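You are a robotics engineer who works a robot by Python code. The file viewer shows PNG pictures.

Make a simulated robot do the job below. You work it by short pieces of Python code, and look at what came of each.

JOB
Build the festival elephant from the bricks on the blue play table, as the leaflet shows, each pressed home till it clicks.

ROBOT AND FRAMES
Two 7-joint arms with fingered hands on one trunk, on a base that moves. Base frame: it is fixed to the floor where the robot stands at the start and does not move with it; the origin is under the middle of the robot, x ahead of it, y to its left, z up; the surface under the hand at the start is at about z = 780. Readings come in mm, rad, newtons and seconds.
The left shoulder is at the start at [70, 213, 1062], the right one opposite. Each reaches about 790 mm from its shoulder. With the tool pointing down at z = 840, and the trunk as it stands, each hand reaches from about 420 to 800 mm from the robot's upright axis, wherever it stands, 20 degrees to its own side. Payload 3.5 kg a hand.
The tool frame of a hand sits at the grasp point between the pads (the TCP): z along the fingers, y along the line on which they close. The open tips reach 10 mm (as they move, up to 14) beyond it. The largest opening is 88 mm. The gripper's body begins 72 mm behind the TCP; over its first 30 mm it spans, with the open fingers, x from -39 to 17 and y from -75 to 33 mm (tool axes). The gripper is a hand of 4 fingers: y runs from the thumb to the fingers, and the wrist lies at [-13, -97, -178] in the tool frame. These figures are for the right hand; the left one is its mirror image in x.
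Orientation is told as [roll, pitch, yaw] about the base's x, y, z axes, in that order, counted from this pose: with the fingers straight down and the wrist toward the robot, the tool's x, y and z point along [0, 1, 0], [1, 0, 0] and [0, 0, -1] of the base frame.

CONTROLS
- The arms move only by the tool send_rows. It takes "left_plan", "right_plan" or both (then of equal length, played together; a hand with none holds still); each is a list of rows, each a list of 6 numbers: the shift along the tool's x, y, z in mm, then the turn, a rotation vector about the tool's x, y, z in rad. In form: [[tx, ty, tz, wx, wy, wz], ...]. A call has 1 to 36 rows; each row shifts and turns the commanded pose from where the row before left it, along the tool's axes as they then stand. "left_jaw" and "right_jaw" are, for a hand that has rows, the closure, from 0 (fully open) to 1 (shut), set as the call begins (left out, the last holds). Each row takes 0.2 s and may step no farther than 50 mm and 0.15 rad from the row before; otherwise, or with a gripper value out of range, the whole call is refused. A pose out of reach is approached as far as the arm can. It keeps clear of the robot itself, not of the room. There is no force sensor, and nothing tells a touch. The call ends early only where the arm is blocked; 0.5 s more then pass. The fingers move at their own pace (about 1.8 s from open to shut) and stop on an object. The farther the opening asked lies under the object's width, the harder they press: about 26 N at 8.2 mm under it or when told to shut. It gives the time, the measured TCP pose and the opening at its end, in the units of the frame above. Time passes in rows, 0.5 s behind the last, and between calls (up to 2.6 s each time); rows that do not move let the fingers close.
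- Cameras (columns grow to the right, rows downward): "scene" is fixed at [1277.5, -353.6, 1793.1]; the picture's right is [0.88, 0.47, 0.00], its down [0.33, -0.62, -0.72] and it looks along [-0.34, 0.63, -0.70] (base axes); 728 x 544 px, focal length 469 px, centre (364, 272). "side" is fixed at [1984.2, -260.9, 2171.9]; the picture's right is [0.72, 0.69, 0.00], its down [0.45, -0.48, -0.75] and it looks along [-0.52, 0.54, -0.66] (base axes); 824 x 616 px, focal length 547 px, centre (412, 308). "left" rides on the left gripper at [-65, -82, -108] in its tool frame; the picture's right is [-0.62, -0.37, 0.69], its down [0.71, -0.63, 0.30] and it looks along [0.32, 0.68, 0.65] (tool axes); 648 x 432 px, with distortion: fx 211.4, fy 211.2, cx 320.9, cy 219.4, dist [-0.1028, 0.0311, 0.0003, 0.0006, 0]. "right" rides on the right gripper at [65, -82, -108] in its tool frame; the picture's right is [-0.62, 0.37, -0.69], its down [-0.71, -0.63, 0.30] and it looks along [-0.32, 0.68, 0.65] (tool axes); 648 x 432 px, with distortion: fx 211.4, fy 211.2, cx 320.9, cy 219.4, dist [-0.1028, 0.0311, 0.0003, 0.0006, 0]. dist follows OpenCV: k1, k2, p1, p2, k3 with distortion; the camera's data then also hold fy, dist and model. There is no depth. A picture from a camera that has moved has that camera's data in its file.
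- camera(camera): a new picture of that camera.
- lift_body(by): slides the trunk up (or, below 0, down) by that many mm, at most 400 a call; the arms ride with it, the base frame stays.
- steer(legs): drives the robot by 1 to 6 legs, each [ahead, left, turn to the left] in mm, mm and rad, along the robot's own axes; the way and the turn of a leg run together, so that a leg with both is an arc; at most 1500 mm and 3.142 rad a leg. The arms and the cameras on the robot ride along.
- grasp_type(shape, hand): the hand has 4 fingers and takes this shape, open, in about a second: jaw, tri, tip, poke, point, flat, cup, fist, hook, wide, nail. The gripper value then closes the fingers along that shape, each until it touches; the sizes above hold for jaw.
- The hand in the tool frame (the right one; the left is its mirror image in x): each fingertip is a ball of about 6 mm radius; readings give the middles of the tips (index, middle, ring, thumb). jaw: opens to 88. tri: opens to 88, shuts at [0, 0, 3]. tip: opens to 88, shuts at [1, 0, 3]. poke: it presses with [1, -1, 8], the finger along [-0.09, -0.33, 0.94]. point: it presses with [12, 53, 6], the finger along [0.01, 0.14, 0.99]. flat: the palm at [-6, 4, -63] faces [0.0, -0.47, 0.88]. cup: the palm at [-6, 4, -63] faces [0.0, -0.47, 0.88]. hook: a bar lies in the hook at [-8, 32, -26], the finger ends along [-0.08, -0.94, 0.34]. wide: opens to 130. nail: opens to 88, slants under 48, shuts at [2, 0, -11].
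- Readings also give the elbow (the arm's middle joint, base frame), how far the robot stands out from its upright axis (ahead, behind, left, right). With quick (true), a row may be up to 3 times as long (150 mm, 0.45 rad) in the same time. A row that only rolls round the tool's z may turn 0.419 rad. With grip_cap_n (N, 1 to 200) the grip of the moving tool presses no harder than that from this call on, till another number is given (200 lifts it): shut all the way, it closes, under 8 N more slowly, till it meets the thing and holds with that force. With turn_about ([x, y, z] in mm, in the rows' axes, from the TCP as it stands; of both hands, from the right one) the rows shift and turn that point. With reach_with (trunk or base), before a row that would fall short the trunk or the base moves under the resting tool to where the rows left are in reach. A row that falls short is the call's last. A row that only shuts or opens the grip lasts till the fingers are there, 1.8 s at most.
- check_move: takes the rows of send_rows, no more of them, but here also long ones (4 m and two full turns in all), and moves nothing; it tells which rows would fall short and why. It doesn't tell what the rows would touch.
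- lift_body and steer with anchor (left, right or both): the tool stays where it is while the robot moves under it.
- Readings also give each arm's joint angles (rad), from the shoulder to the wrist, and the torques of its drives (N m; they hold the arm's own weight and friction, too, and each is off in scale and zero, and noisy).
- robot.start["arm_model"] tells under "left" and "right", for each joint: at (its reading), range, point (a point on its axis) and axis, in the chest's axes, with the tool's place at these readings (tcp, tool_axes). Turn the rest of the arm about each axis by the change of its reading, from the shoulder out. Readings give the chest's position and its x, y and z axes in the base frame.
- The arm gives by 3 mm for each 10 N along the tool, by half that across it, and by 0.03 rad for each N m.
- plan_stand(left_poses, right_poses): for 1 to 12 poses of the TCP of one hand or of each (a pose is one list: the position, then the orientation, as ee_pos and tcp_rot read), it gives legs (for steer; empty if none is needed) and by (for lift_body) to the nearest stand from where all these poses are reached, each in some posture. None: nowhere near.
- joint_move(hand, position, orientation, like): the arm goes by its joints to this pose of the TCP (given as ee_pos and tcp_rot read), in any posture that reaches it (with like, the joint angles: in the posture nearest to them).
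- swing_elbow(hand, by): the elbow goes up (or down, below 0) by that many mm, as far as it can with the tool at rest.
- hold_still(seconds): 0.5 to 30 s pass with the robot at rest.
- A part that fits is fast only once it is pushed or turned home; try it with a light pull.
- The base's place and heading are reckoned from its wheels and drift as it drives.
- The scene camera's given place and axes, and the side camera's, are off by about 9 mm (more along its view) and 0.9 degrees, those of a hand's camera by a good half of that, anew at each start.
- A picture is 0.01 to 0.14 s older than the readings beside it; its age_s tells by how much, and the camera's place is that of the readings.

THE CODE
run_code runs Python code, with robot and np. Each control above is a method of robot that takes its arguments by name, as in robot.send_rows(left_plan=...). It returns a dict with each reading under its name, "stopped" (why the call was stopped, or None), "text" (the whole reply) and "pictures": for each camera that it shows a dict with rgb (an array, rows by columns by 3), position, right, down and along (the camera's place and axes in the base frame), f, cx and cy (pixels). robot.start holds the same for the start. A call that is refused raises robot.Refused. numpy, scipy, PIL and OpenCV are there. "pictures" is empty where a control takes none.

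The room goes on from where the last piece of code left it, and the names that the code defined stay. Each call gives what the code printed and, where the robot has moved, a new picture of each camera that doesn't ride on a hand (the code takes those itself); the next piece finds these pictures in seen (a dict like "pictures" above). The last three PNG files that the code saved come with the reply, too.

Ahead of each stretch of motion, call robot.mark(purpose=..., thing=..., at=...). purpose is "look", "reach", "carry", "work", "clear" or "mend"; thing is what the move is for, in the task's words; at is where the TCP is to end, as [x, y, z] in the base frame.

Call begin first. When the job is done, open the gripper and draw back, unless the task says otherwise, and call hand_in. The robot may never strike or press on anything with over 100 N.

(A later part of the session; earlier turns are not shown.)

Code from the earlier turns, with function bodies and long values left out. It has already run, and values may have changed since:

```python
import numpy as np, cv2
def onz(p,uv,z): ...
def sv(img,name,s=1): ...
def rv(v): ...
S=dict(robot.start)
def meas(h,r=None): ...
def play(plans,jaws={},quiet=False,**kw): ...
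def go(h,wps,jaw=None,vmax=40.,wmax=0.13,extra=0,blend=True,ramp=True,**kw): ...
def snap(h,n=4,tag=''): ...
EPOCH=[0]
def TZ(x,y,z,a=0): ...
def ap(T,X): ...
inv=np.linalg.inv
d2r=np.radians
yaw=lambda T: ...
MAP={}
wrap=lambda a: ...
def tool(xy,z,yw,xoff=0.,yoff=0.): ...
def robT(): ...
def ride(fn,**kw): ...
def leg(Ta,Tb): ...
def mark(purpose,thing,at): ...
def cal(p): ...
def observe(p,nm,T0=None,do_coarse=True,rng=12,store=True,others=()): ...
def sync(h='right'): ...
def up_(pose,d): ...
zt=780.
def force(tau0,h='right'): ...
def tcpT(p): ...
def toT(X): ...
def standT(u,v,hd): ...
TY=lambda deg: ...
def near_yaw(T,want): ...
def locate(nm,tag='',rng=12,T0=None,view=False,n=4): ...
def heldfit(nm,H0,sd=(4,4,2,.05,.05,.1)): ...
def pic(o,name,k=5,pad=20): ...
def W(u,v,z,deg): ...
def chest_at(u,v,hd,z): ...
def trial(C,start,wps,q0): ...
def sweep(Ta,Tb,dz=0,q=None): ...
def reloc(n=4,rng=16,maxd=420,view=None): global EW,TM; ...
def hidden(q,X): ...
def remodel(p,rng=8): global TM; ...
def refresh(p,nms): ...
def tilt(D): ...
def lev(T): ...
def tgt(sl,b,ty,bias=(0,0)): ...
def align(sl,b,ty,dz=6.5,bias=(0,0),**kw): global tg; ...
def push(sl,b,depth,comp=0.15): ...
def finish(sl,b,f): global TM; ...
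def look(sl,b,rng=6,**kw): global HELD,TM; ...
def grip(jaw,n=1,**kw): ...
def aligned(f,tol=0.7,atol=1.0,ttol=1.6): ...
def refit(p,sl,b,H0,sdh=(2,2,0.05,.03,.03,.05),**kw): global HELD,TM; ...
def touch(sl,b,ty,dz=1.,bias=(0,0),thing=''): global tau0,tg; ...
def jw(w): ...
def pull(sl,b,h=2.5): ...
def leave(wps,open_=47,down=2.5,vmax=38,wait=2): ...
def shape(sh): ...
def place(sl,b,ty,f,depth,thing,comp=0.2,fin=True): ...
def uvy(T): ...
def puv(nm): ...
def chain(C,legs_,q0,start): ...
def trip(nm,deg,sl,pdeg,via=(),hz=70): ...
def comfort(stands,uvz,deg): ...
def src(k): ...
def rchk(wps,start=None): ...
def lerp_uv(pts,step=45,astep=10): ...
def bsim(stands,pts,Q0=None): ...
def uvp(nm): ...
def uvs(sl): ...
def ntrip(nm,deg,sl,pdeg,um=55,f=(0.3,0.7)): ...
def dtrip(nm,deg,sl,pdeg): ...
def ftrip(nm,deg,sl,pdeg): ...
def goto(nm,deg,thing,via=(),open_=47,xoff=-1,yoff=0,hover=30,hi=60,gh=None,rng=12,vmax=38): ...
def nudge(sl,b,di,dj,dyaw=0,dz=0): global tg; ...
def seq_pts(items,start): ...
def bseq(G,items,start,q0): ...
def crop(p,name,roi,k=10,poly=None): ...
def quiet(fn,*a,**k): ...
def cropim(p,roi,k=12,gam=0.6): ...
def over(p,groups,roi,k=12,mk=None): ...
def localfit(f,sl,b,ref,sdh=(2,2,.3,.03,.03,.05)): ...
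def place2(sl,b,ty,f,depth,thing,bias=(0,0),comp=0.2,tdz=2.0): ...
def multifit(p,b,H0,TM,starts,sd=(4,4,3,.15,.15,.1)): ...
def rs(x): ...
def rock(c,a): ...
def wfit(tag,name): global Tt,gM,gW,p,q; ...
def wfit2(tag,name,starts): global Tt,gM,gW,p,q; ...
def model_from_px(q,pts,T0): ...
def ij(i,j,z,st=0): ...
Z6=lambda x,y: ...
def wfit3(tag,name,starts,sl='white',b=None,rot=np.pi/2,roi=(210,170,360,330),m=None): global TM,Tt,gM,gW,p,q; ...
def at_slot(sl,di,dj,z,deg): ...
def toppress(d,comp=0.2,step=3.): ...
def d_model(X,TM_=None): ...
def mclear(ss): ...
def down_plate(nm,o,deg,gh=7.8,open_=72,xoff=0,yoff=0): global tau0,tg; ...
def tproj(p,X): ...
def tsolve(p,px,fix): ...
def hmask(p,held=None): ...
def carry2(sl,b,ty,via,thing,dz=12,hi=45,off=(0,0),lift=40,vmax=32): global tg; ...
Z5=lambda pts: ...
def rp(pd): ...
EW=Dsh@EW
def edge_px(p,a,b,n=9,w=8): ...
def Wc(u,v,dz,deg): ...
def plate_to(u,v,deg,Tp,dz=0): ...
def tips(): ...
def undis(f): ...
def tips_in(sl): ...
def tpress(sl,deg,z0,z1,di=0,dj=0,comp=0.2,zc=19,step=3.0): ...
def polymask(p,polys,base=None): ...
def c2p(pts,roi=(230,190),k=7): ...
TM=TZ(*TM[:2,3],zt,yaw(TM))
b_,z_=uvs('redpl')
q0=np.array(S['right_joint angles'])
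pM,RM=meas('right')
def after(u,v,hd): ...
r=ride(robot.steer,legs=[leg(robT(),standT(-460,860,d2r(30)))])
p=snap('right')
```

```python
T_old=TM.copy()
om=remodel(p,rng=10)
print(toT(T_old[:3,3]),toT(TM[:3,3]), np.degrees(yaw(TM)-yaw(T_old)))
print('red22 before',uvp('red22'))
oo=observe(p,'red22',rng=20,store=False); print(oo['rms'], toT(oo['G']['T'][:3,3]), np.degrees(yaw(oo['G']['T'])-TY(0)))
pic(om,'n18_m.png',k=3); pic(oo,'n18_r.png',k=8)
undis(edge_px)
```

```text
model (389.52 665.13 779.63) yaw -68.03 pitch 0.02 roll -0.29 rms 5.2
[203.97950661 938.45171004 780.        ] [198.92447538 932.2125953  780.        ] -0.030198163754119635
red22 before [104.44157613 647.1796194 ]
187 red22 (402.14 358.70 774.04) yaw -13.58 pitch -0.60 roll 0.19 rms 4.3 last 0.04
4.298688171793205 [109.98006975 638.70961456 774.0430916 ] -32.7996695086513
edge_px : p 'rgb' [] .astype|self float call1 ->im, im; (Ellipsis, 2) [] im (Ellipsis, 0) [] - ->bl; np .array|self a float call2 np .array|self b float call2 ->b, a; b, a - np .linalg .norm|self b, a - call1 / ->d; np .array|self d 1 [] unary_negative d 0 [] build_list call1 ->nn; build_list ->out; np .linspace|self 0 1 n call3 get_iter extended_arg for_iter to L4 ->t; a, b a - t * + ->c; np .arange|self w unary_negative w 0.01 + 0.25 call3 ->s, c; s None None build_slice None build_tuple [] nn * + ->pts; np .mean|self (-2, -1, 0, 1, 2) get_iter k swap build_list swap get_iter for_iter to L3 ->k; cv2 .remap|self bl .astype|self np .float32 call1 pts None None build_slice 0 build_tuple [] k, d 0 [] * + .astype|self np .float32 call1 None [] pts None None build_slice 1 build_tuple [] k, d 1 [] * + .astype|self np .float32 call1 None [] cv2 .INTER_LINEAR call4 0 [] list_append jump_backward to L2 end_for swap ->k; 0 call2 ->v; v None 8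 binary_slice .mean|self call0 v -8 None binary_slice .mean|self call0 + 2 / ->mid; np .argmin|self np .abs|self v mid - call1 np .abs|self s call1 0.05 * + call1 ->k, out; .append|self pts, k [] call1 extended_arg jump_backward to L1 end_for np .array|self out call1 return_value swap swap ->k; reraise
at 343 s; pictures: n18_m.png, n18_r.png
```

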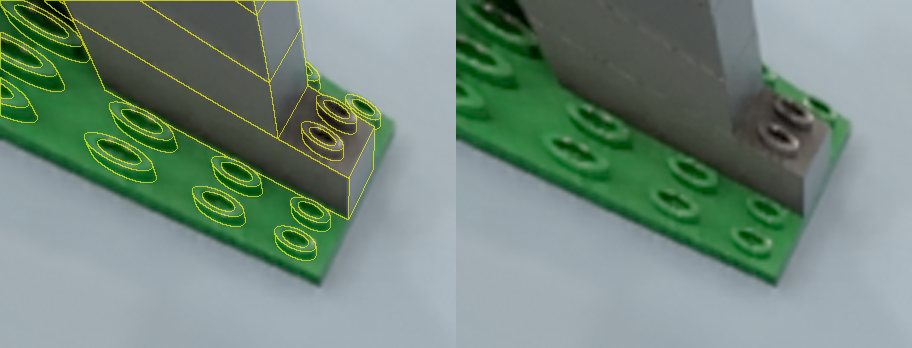

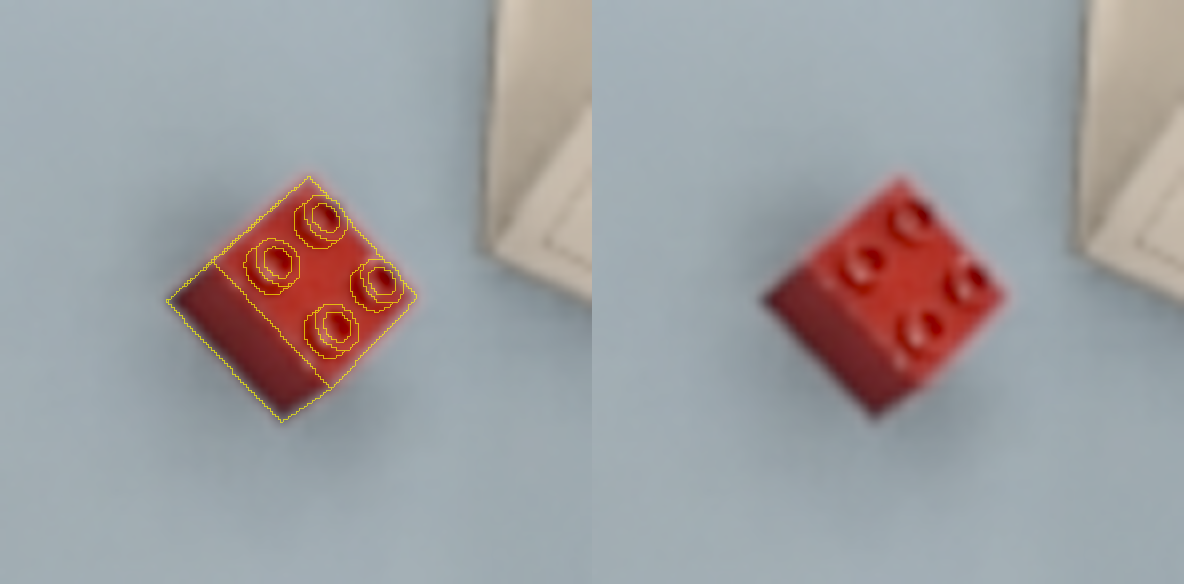

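```python
def shiftmap(T_old):
    global EW
    Dsh=TZ(*(TM[:2,3]-T_old[:2,3]),0,0)
    EW=Dsh@EW
    for k in MAP: MAP[k]=Dsh@MAP[k]
shiftmap(T_old)
o=goto('redpl',16,'red 2x2 plate',via=[W(10,540,890,-5)],open_=47,xoff=0,gh=9,hover=24,hi=55,rng=20)
if o is not None:
    pic(o,'n19.png',k=7); print(toT(o['T'][:3,3]), np.degrees(yaw(o['T'])-TY(0)))
    sv(o['p']['rgb'],'n19_full.png',2)
```

```text
rows 10 e 0 leaf 47 self 90 q [ 2.22  1.57 -0.65  1.22 -0.63 -0.14 -1.17] q4max 2.48 worst leaf (47, 1) lowest arm z 951
every row is in reach
right t 346.1 pos [416.5 121.5 813.7] rpy [ 0.001 -0.003  0.613] err [1.4 0.8 0.7] [ 0.003 -0.002  0.001] w 45.3 stop None
[1.963, 1.55, -0.426, 1.218, -0.661, -0.127, -1.141]
188 redpl (418.60 132.10 778.58) yaw 34.06 pitch -0.25 roll -0.23 rms 5.0 last 0.06
  in tool (7.43 7.70 35.15) yaw 91.06 pitch 0.08 roll 179.71
[ 55.99238404 425.55086311 778.58235431] 14.847511401496485
at 346 s; pictures: scene, side, n19.png, n19_full.png
```

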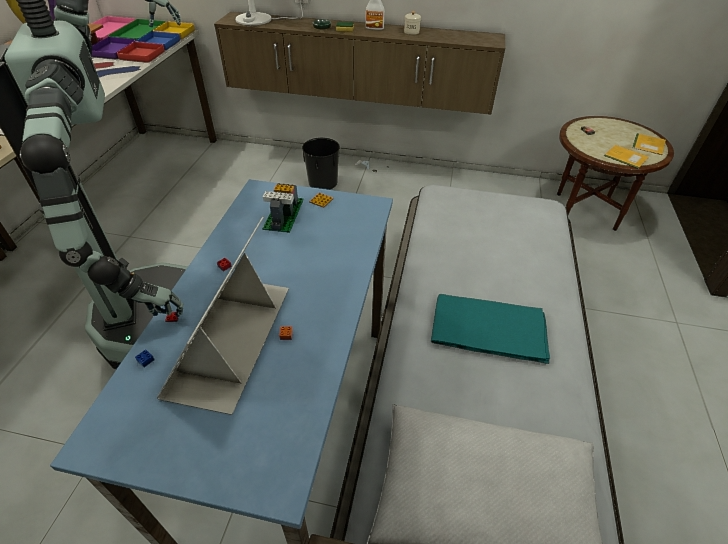

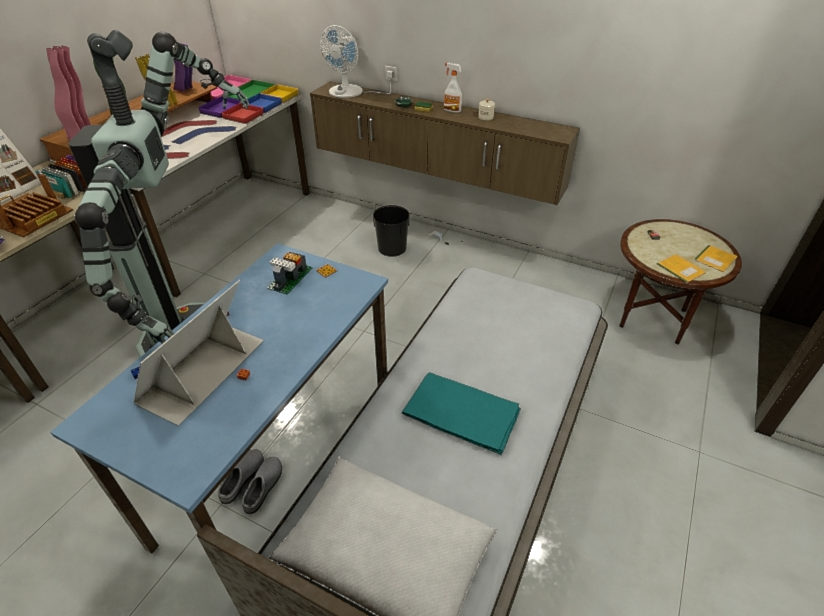

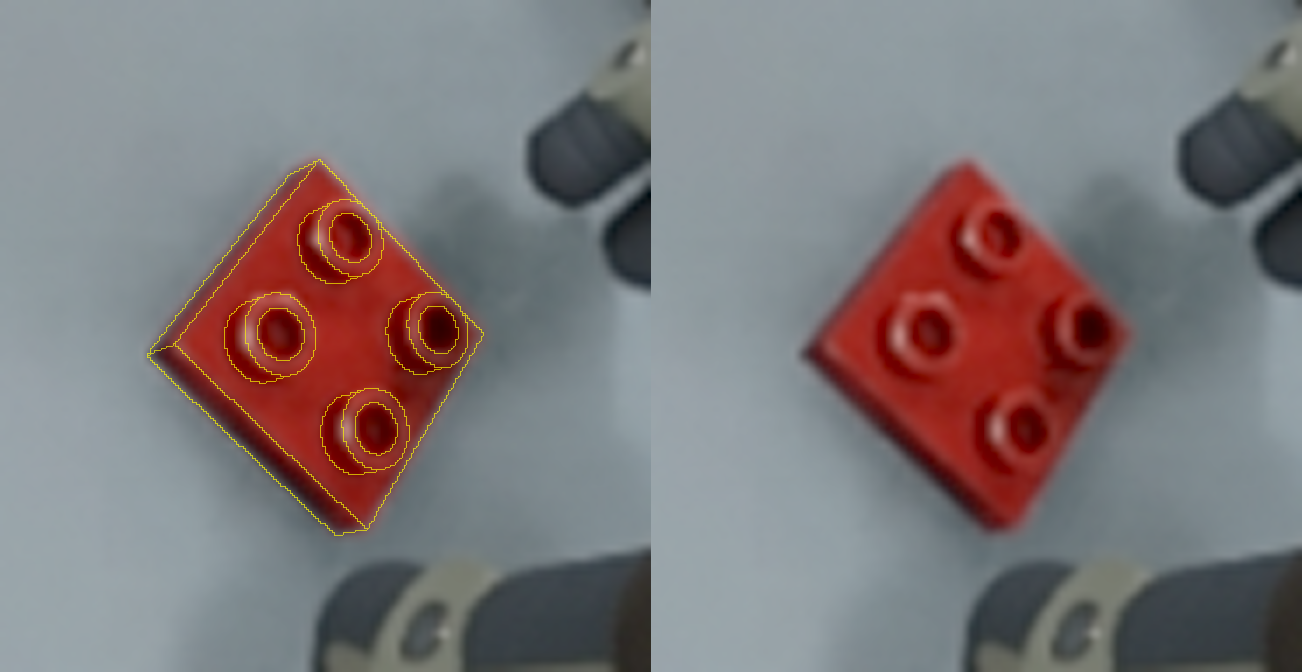

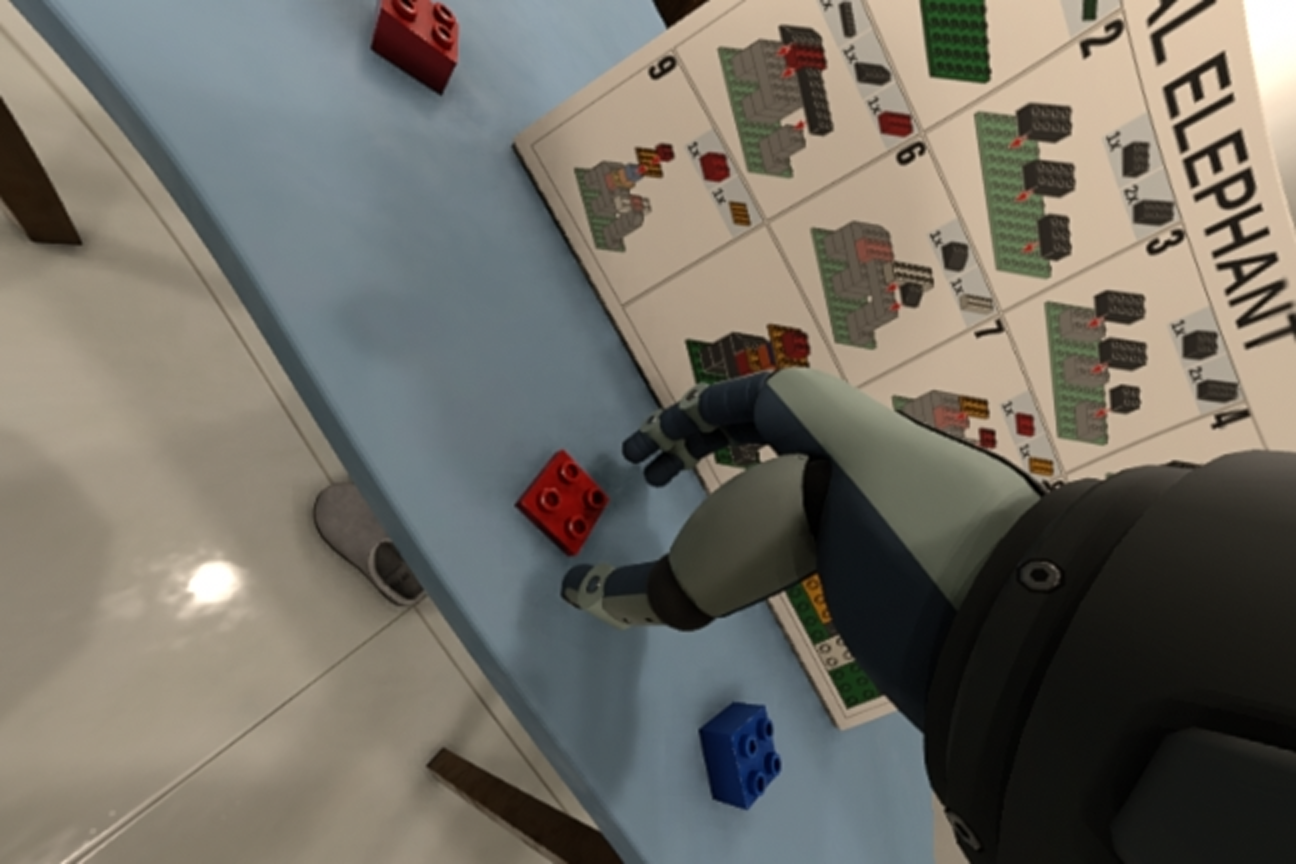

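```python
p=o['p']; q=cal(p)
zt_loc=o['T'][2,3]
sv(cropim(p,(150,200,300,380),k=6),'n20.png')
im=p['rgb'].astype(float).mean(2)
for y in (220,250,280,310,340):
    x0=int(170+(y-235)*0.62)
    print(y,x0-6,im[y,x0-6:x0+24].round().astype(int).tolist())
ob=observe(p,'blue',rng=22,store=False); print(ob['rms'],toT(ob['G']['T'][:3,3]),np.degrees(yaw(ob['G']['T'])-TY(0)))
pic(ob,'n20_b.png',k=6)
undis(onz)
```

```text
220 154 [120, 125, 125, 123, 122, 122, 122, 123, 124, 114, 76, 67, 68, 68, 69, 69, 69, 69, 69, 70, 76, 89, 97, 107, 115, 117, 123, 125, 125, 125]
250 173 [83, 82, 80, 81, 81, 81, 82, 84, 81, 78, 74, 73, 73, 72, 71, 71, 69, 69, 70, 69, 76, 87, 96, 107, 116, 119, 123, 124, 124, 124]
280 191 [34, 36, 38, 38, 36, 35, 36, 36, 35, 34, 39, 52, 64, 65, 65, 66, 67, 67, 67, 68, 68, 68, 77, 91, 99, 110, 115, 118, 122, 122]
310 210 [120, 104, 98, 112, 124, 124, 123, 123, 123, 124, 125, 127, 116, 87, 72, 71, 72, 71, 71, 72, 71, 71, 71, 77, 89, 98, 109, 116, 118, 122]
340 229 [126, 126, 125, 115, 98, 104, 119, 123, 122, 120, 118, 116, 113, 111, 108, 90, 74, 71, 72, 73, 76, 77, 75, 74, 73, 73, 76, 81, 86, 92]
188 blue (469.18 -5.68 778.77) yaw -8.02 pitch -0.33 roll 0.04 rms 3.6 last 0.01
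3.588263182312949 [ 58.4141268  278.80128366 778.77407217] -27.239337066443273
onz : ray p, uv call2 ->v, z; p 'position' [] 2 [] - v None None build_slice 2 build_tuple [] / ->t; p 'position' [] v, t None None build_slice None build_tuple [] * + .squeeze|self call0 return_value
at 346 s; pictures: n20.png, n20_b.png
```

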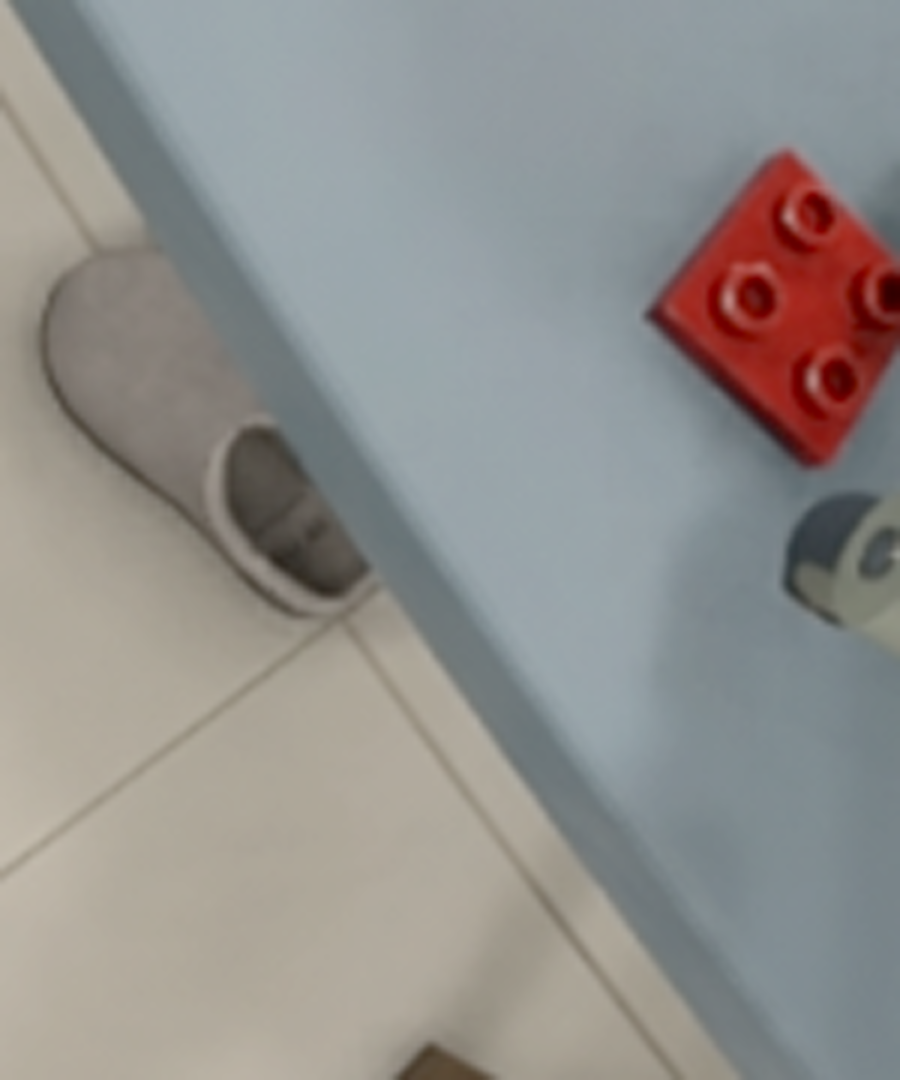

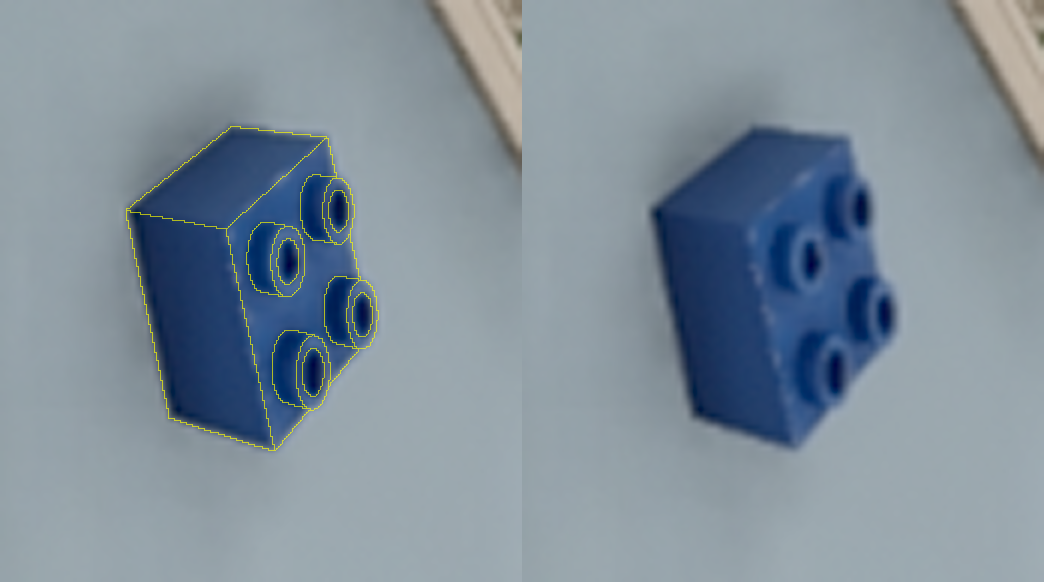

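```python
Tb_=ob['G']['T']; MAP['blue']=TZ(*Tb_[:2,3],zt,yaw(Tb_))
for pts_,dz in [([(173.5,220),(192.5,250),(212.3,280),(232.3,310)],-4),([(176,220),(195,250),(215,280),(235,310)],-1.2),([(180,220),(199,250),(219,280),(239,310)],0)]:
    print(toT(onz(q,np.array(pts_,float),zt_loc+dz))[:,:2].round(1).tolist())
print(zt_loc)
```

```text
[[0.7, 484.4], [0.5, 461.7], [0.4, 438.2], [-0.0, 413.6]]
[[1.1, 483.3], [0.9, 460.8], [0.9, 437.4], [0.5, 413.1]]
[[2.8, 482.0], [2.6, 459.5], [2.6, 436.0], [2.2, 411.6]]
778.5823543079334
at 346 s; pictures: none, as the robot has not moved
```

```python
Tp=o['T']; yw=near_yaw(Tp,TY(16))
g=tool(Tp[:2,3],zt_loc+9.3,yw)
mark('reach','red 2x2 plate',g[0])
tau0=np.array(S['right_joint torques'])
go('right',[up_(g,13),up_(g,4),g],jaw=jw(42),vmax=9)
tips()
o=locate('redpl',rng=5,T0=Tp)
pic(o,'n21.png',k=7); print(toT(o['T'][:3,3]))
```

```text
right t 347.5 pos [420.2 132.8 790. ] rpy [-0.001  0.001  0.599] err [1.6 0.7 2.1] [-0.001  0.     0.004] w 42.0 stop None
[ 6.5 27.2  3.8] [ 82.3 439. ] 6.2
[-7.2 27.5  3.7] [ 86.2 425.9] 6.3
[-21.5  -5.9 -46. ] [ 57.7 403.4] 56.0
[  0.  -27.2   3.4] [ 31.5 418.6] 6.6
tcp [ 57.7 425.7 790. ] w 42.0
189 redpl (418.59 131.48 779.09) yaw 34.32 pitch -0.17 roll -0.46 rms 6.3 last 0.01
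  in tool (-0.17 -2.07 10.91) yaw 90.00 pitch 0.22 roll 179.60
[ 55.78162967 424.97184972 779.09293846]
at 348 s; pictures: scene, side, n21.png
```

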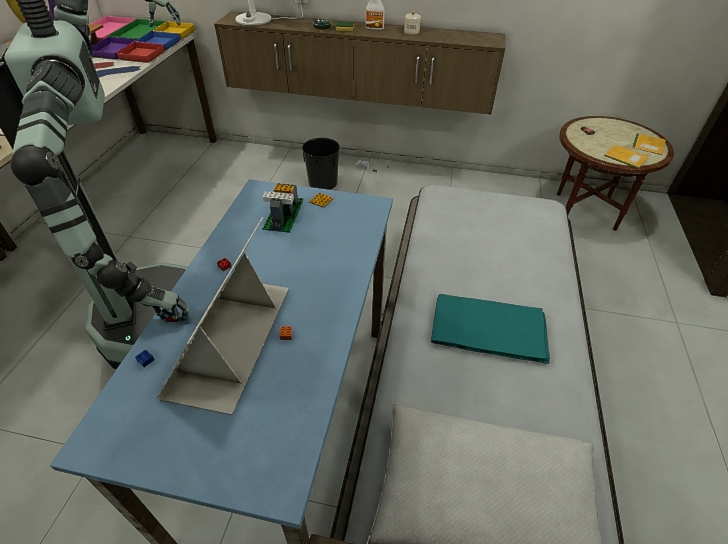

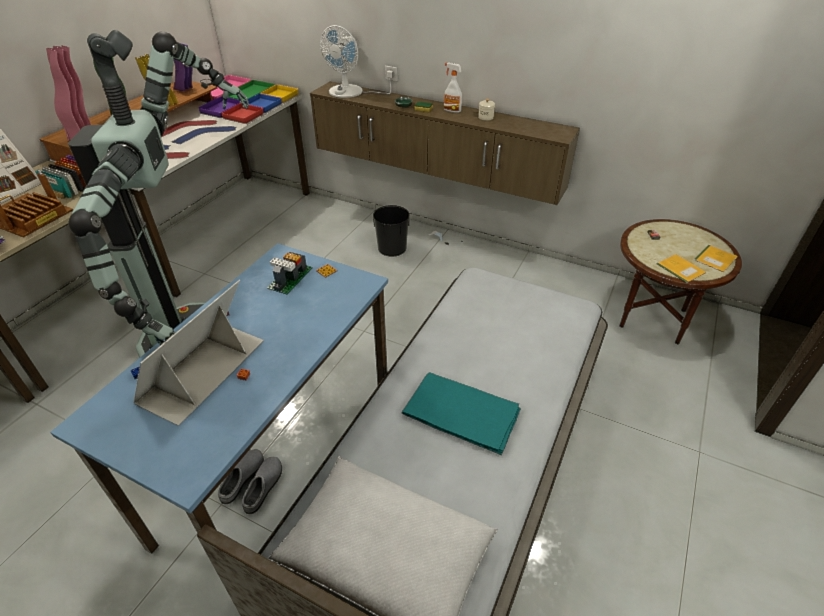

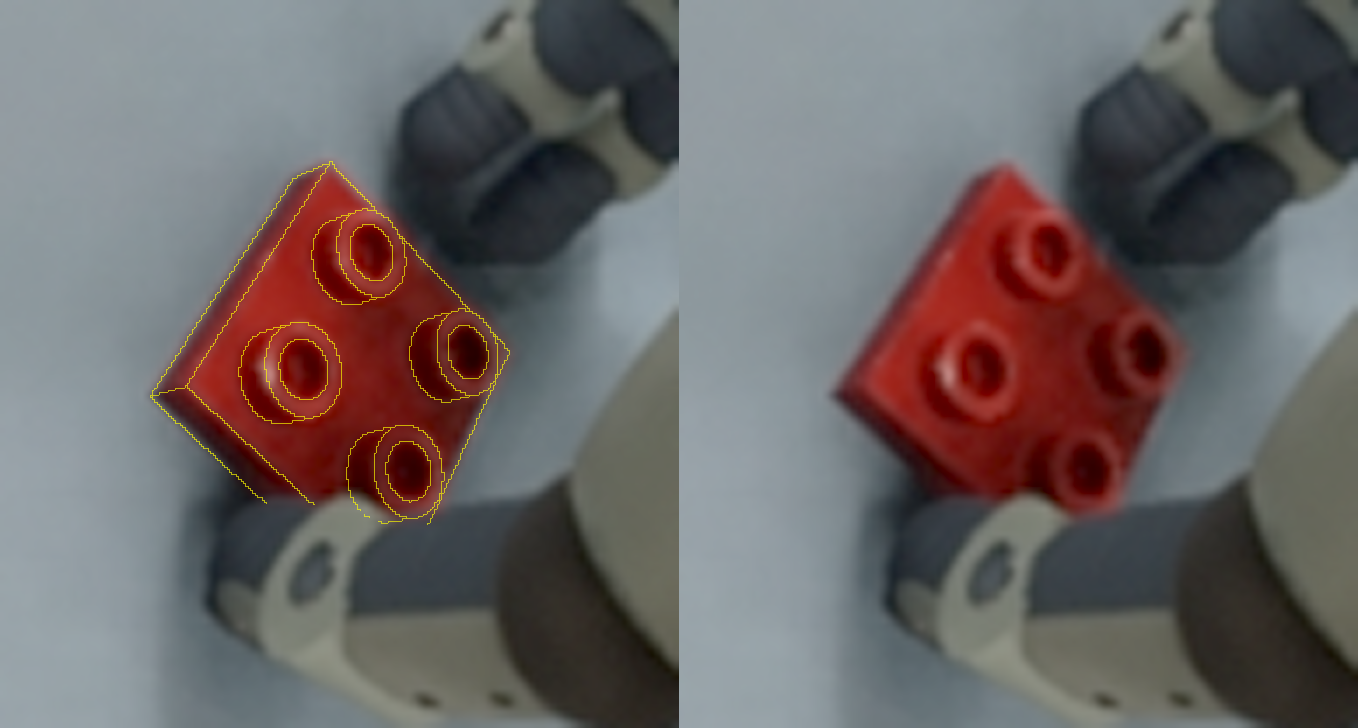

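```python
zt_loc=779.1
Ry=g[1]; yv=Ry[:,1]
L=(56.0-12.5)/np.cos(d2r(14.85))
def dpose(s,z,tl): return (np.r_[(g[0]-yv*s)[:2],zt_loc+z], Ry@rv(np.array([tl,0,0])))
P=[dpose(2,9.2,0.03),dpose(8,9.2,0.03),dpose(16,9.2,0.03),dpose(24,9.2,0.03),dpose(32,9.2,0.03),dpose(39,9.0,0.02),dpose(L-2,8.8,0.0),dpose(L,8.6,-0.01)]
mark('work','red 2x2 plate: slide to the edge',P[-1][0])
play({'right':P})
tips()
T0_=Tp.copy(); T0_[:2,3]=(g[0]-yv*(L-6))[:2]
o=locate('redpl',rng=7,T0=T0_)
pic(o,'n22.png',k=7); print(toT(o['T'][:3,3]))
```

```text
right t 349.6 pos [384.1 107.6 790.9] rpy [ 0.    -0.006  0.596] err [2.8 0.7 3.2] [-0.002  0.003  0.001] w 42.2 stop None
[ 7.2 27.8  4.6] [ 40.4 427.9] 6.5
[-7.2 27.5  3.7] [ 43.8 413.9] 7.4
[-21.5  -5.9 -46. ] [ 14.9 391.4] 56.9
[  0.  -27.2   3.4] [-10.9 406.8] 7.3
tcp [ 15.4 413.8 790.9] w 42.2
190 redpl (390.47 112.54 780.11) yaw 32.46 pitch -0.51 roll -0.21 rms 4.9 last 0.01
  in tool (0.51 7.99 10.84) yaw 91.69 pitch 0.16 roll 179.78
[ 23.00368614 416.34536732 780.10648974]
at 350 s; pictures: scene, side, n22.png
```

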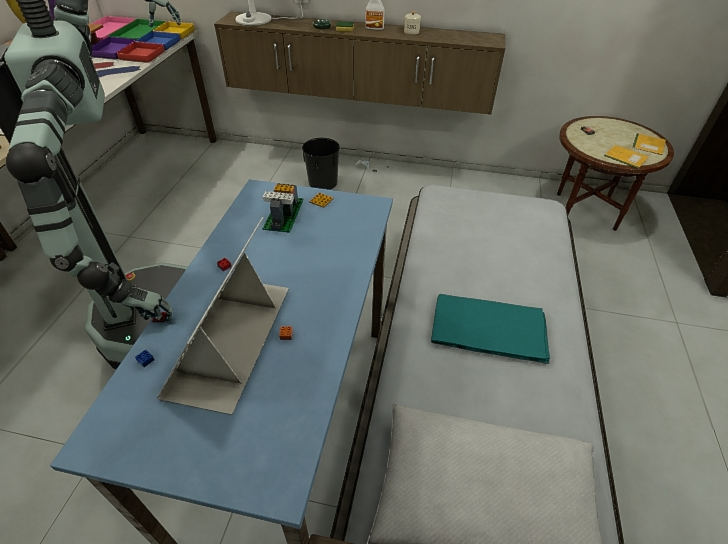

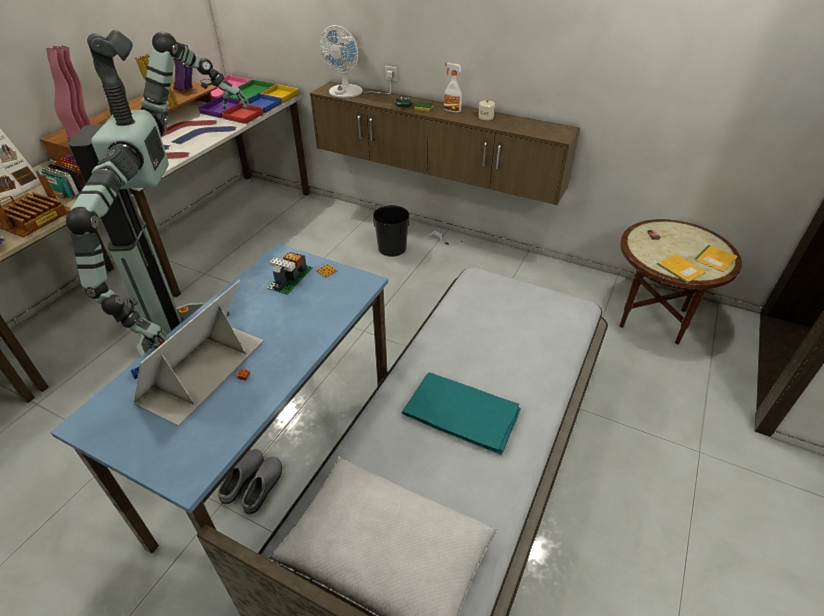

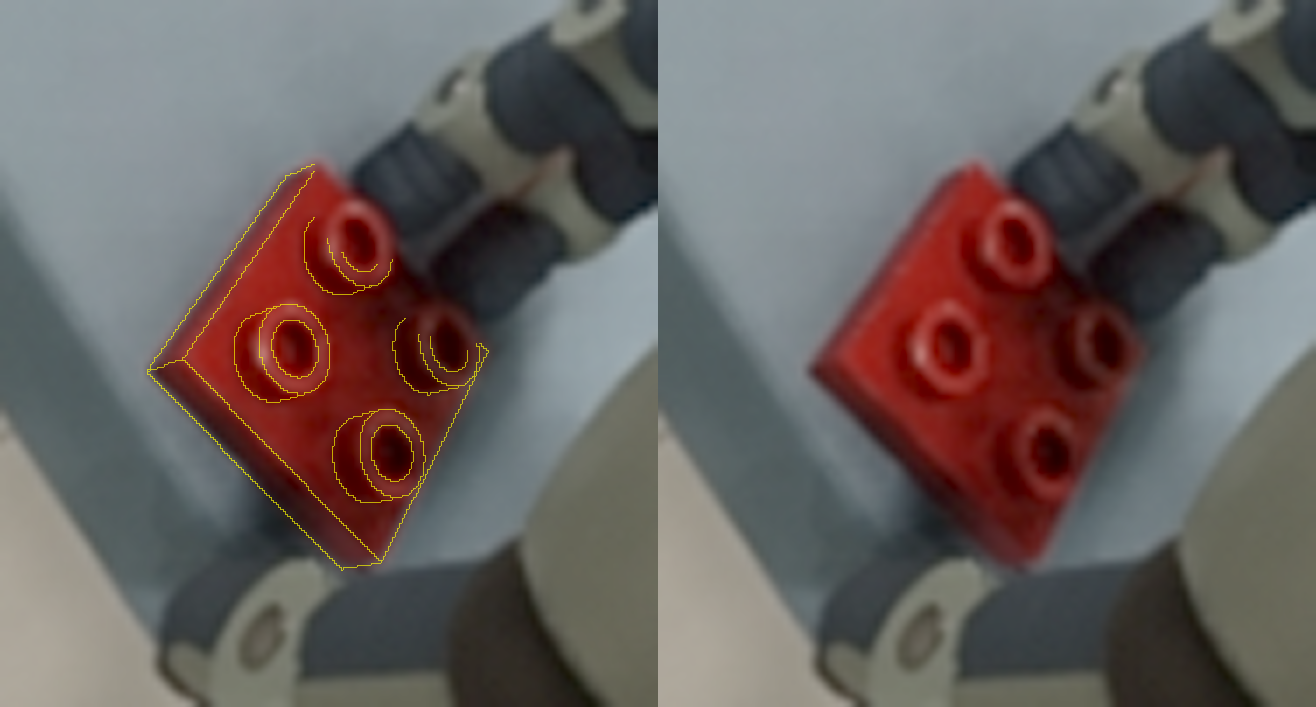

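```python
print('force',(Ry.T@force(tau0)).round(1))
P=[dpose(L+2,8.8,-0.015),dpose(L+3.5,8.8,-0.02)]+[dpose(L+3.5,8.8,-0.02)]*2
mark('reach','red 2x2 plate',P[-1][0])
play({'right':P},{'right':jw(28.2)})
tips(); print('force',(Ry.T@force(tau0)).round(1))
H0=inv(tcpT(o['p']))@o['T']; H0[1,3]=1.5
HELD,oh=heldfit('redpl',H0)
pic(oh,'n23.png',k=7); print(toT((tcpT(oh['p'])@HELD)[:3,3]))
```

```text
force [-2.1  5.   9.6]
right t 351.0 pos [380.1 106.3 790.3] rpy [ 0.    -0.019  0.597] err [1.7 1.4 2.4] [-0.001  0.001  0.002] w 27.9 stop None
[ 7.3 19.9  4. ] [ 28.6 426.1] 6.7
[-7.5 20.3  2.8] [ 32.7 411.9] 7.9
[-21.   -6.2 -49.7] [  9.7 391.7] 59.9
[  0.5 -21.5   2.7] [ -9.7 408.8] 7.2
tcp [ 11.2 413.9 790.3] w 27.9
force [-1.4  2.6  3.9]
held (0.45 1.89 11.04) yaw 90.59 pitch -0.81 roll 179.47 rms 4.2 [0.5  0.08 0.46]
[ 13.05984552 414.83826787 779.29952444]
at 351 s; pictures: scene, side, n23.png
```

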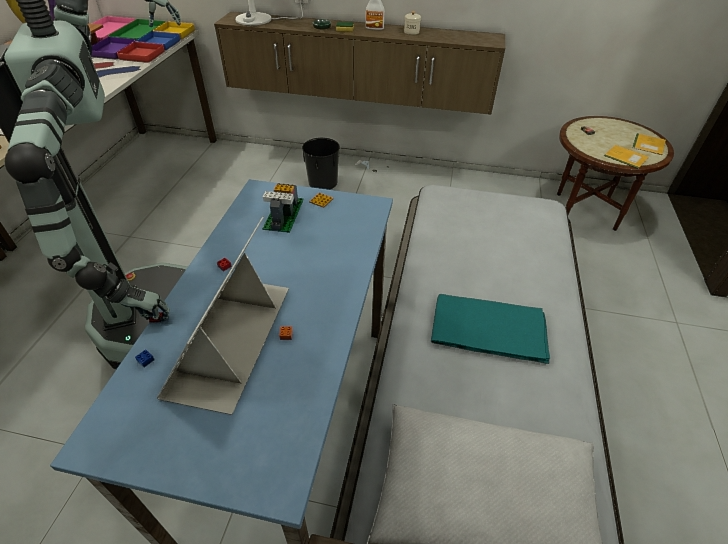

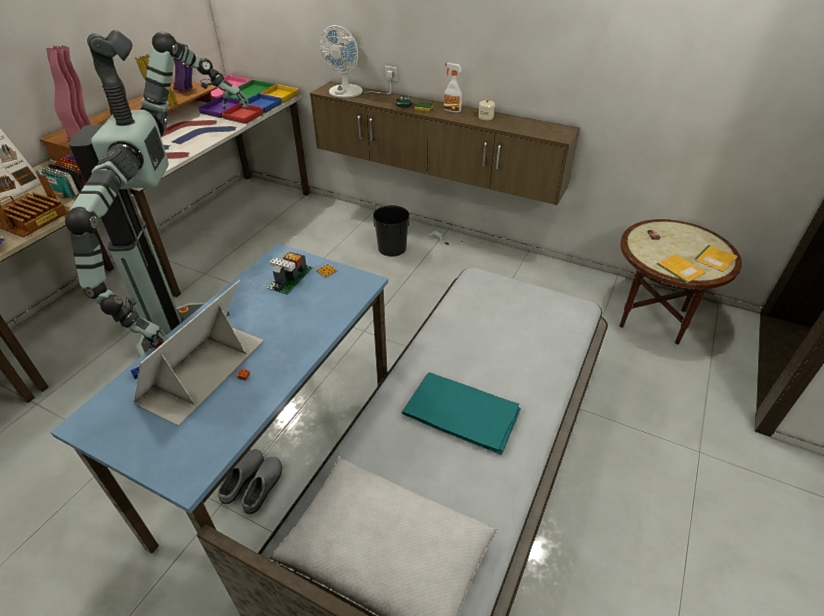

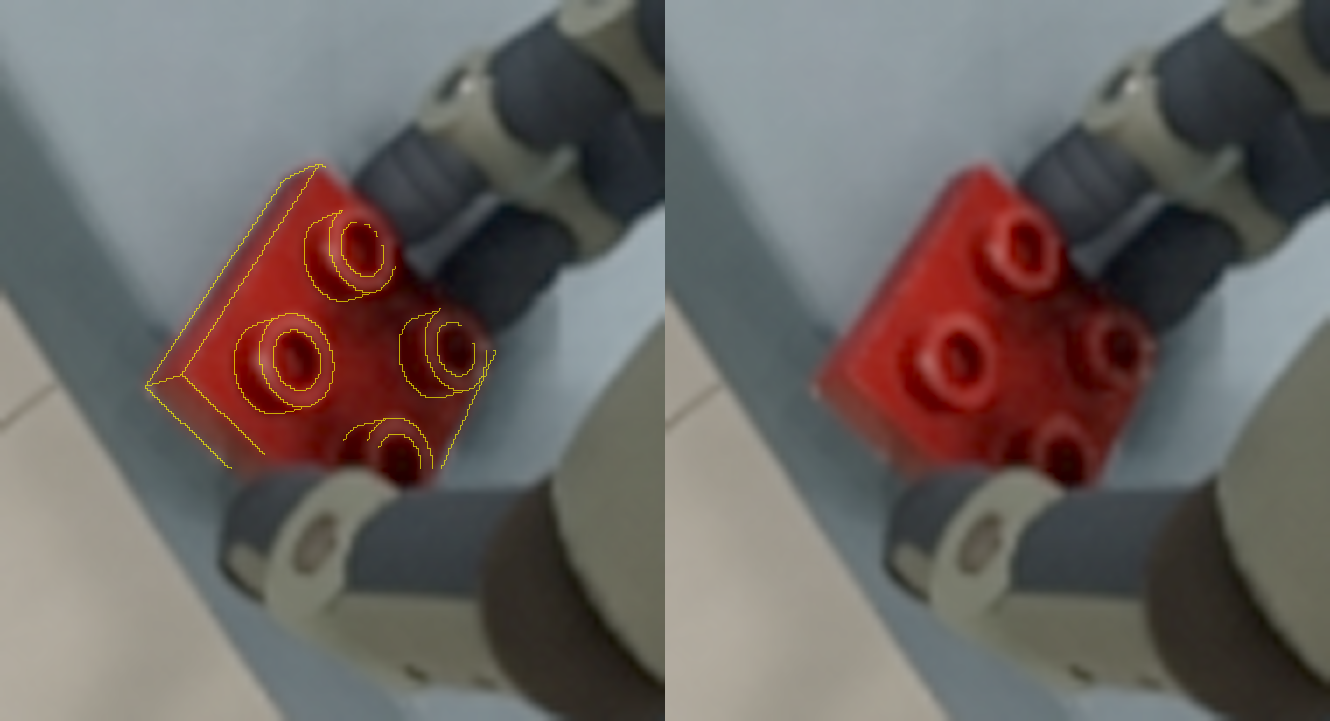

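```python
tau0=np.array(S['right_joint torques'])
P=[dpose(L+3.5,8.8,-0.02),dpose(L+3.5,7.0,-0.02),dpose(L+3.5,4.6,-0.02)]
play({'right':P},{'right':jw(36)})
tips(); print('force',(Ry.T@force(tau0)).round(1))
H0=HELD.copy(); H0[2,3]=8.7
HELD,oh=heldfit('redpl',H0)
pic(oh,'n24.png',k=7); print(toT((tcpT(oh['p'])@HELD)[:3,3]))
```

```text
right t 352.8 pos [380.7 107.4 788.6] rpy [-0.001 -0.03   0.598] err [2.3 2.5 4.9] [ 0.005 -0.009  0.003] w 37.5 stop None
[ 7.1 25.1  3.4] [ 34.6 428.1] 5.9
[-7.3 24.1  3.3] [ 37.3 413.9] 6.0
[-21.   -6.2 -49.7] [ 10.1 392.5] 58.1
[ -0.3 -24.9   2. ] [-11.8 408. ] 5.9
tcp [ 12.1 414.7 788.6] w 37.5
force [ 0.2  0.5 -4.6]
held (-0.09 0.40 9.42) yaw 90.01 pitch -1.60 roll 179.58 rms 4.4 [0.42 0.07 0.39]
[ 12.76350799 414.78725652 779.19486579]
at 353 s; pictures: scene, side, n24.png
```

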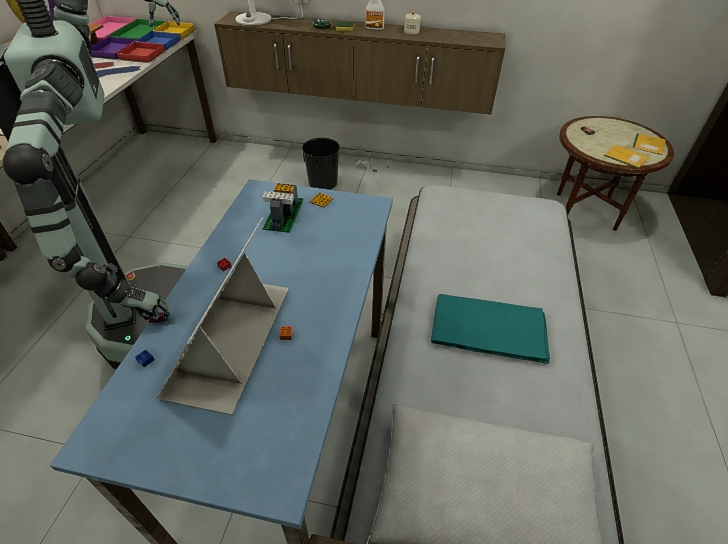

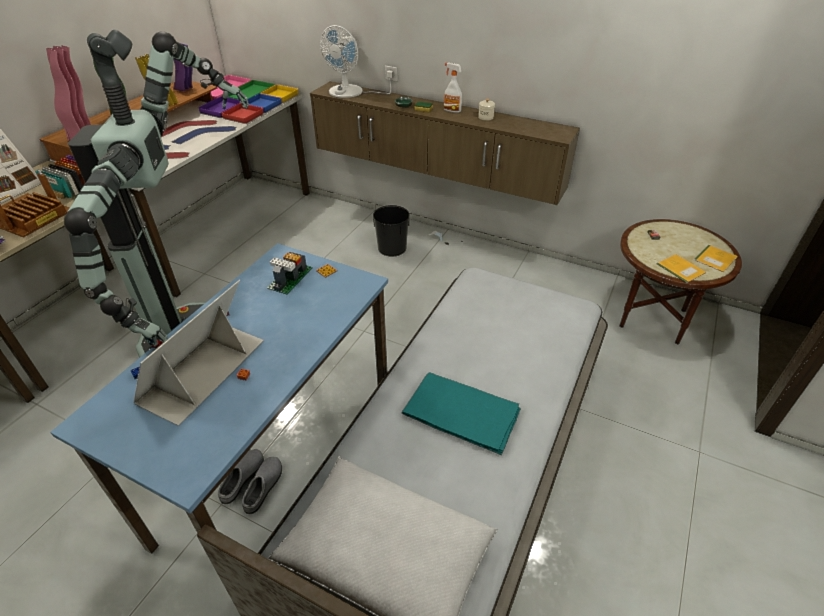

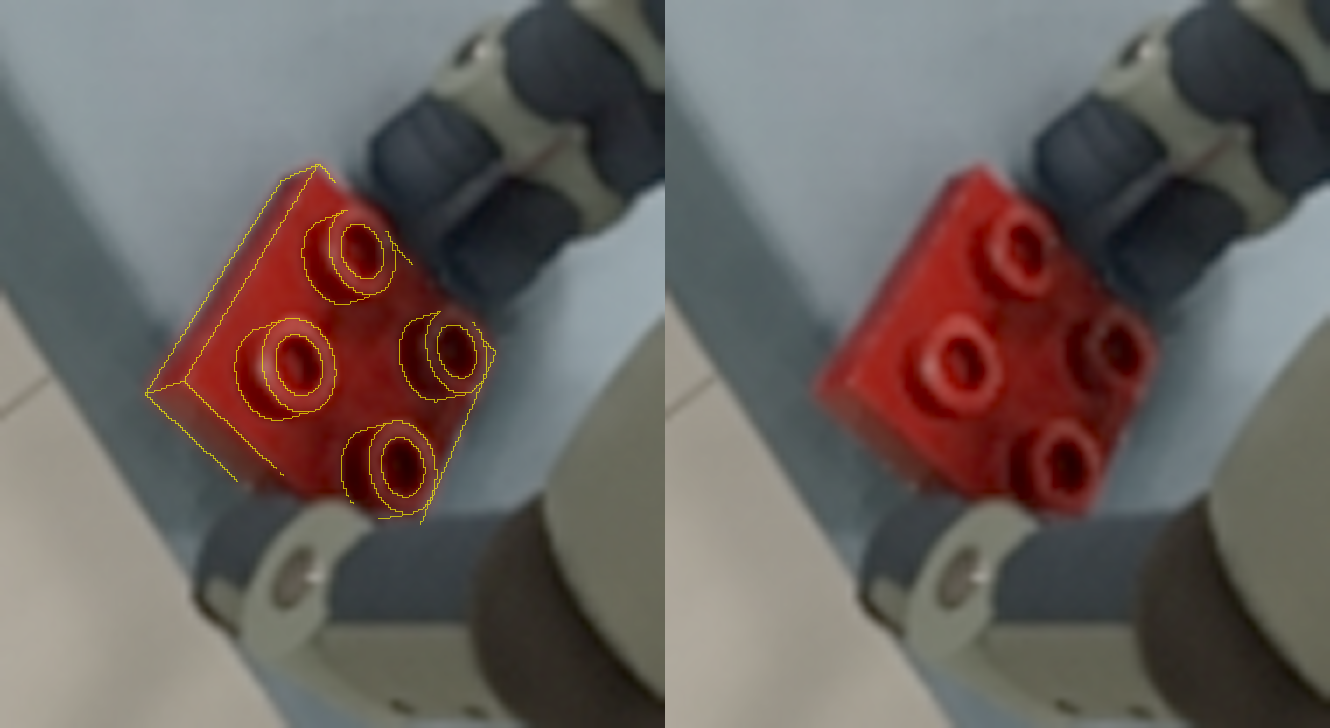

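```python
P=[dpose(L+3.5,3.0,-0.03)]*4
play({'right':P},{'right':jw(28.0)})
tips(); print('force',(Ry.T@force(tau0)).round(1))
H0=HELD.copy(); H0[1,3]=1.0
HELD,oh=heldfit('redpl',H0)
pic(oh,'n25.png',k=7); print(toT((tcpT(oh['p'])@HELD)[:3,3]))
```

```text
right t 354.1 pos [382.9 109.  788.9] rpy [-0.001 -0.045  0.6  ] err [4.5 4.1 6.8] [ 0.008 -0.013  0.005] w 31.5 stop None
[ 7.  22.4  3. ] [ 34.6 428.1] 6.9
[-6.3 21.4  4.1] [ 37.1 415. ] 5.8
[-21.3  -5.6 -50.6] [ 12.6 392.9] 59.2
[ -0.7 -20.4   2.4] [ -4.7 409.5] 5.6
tcp [ 14.7 415.5 788.9] w 31.5
force [-2.4  8.2  6. ]
held (0.18 2.55 8.77) yaw 93.07 pitch -3.50 roll 179.17 rms 3.8 [0.46 0.08 0.41]
[ 17.48254125 416.42738716 780.25114698]
at 354 s; pictures: scene, side, n25.png
```

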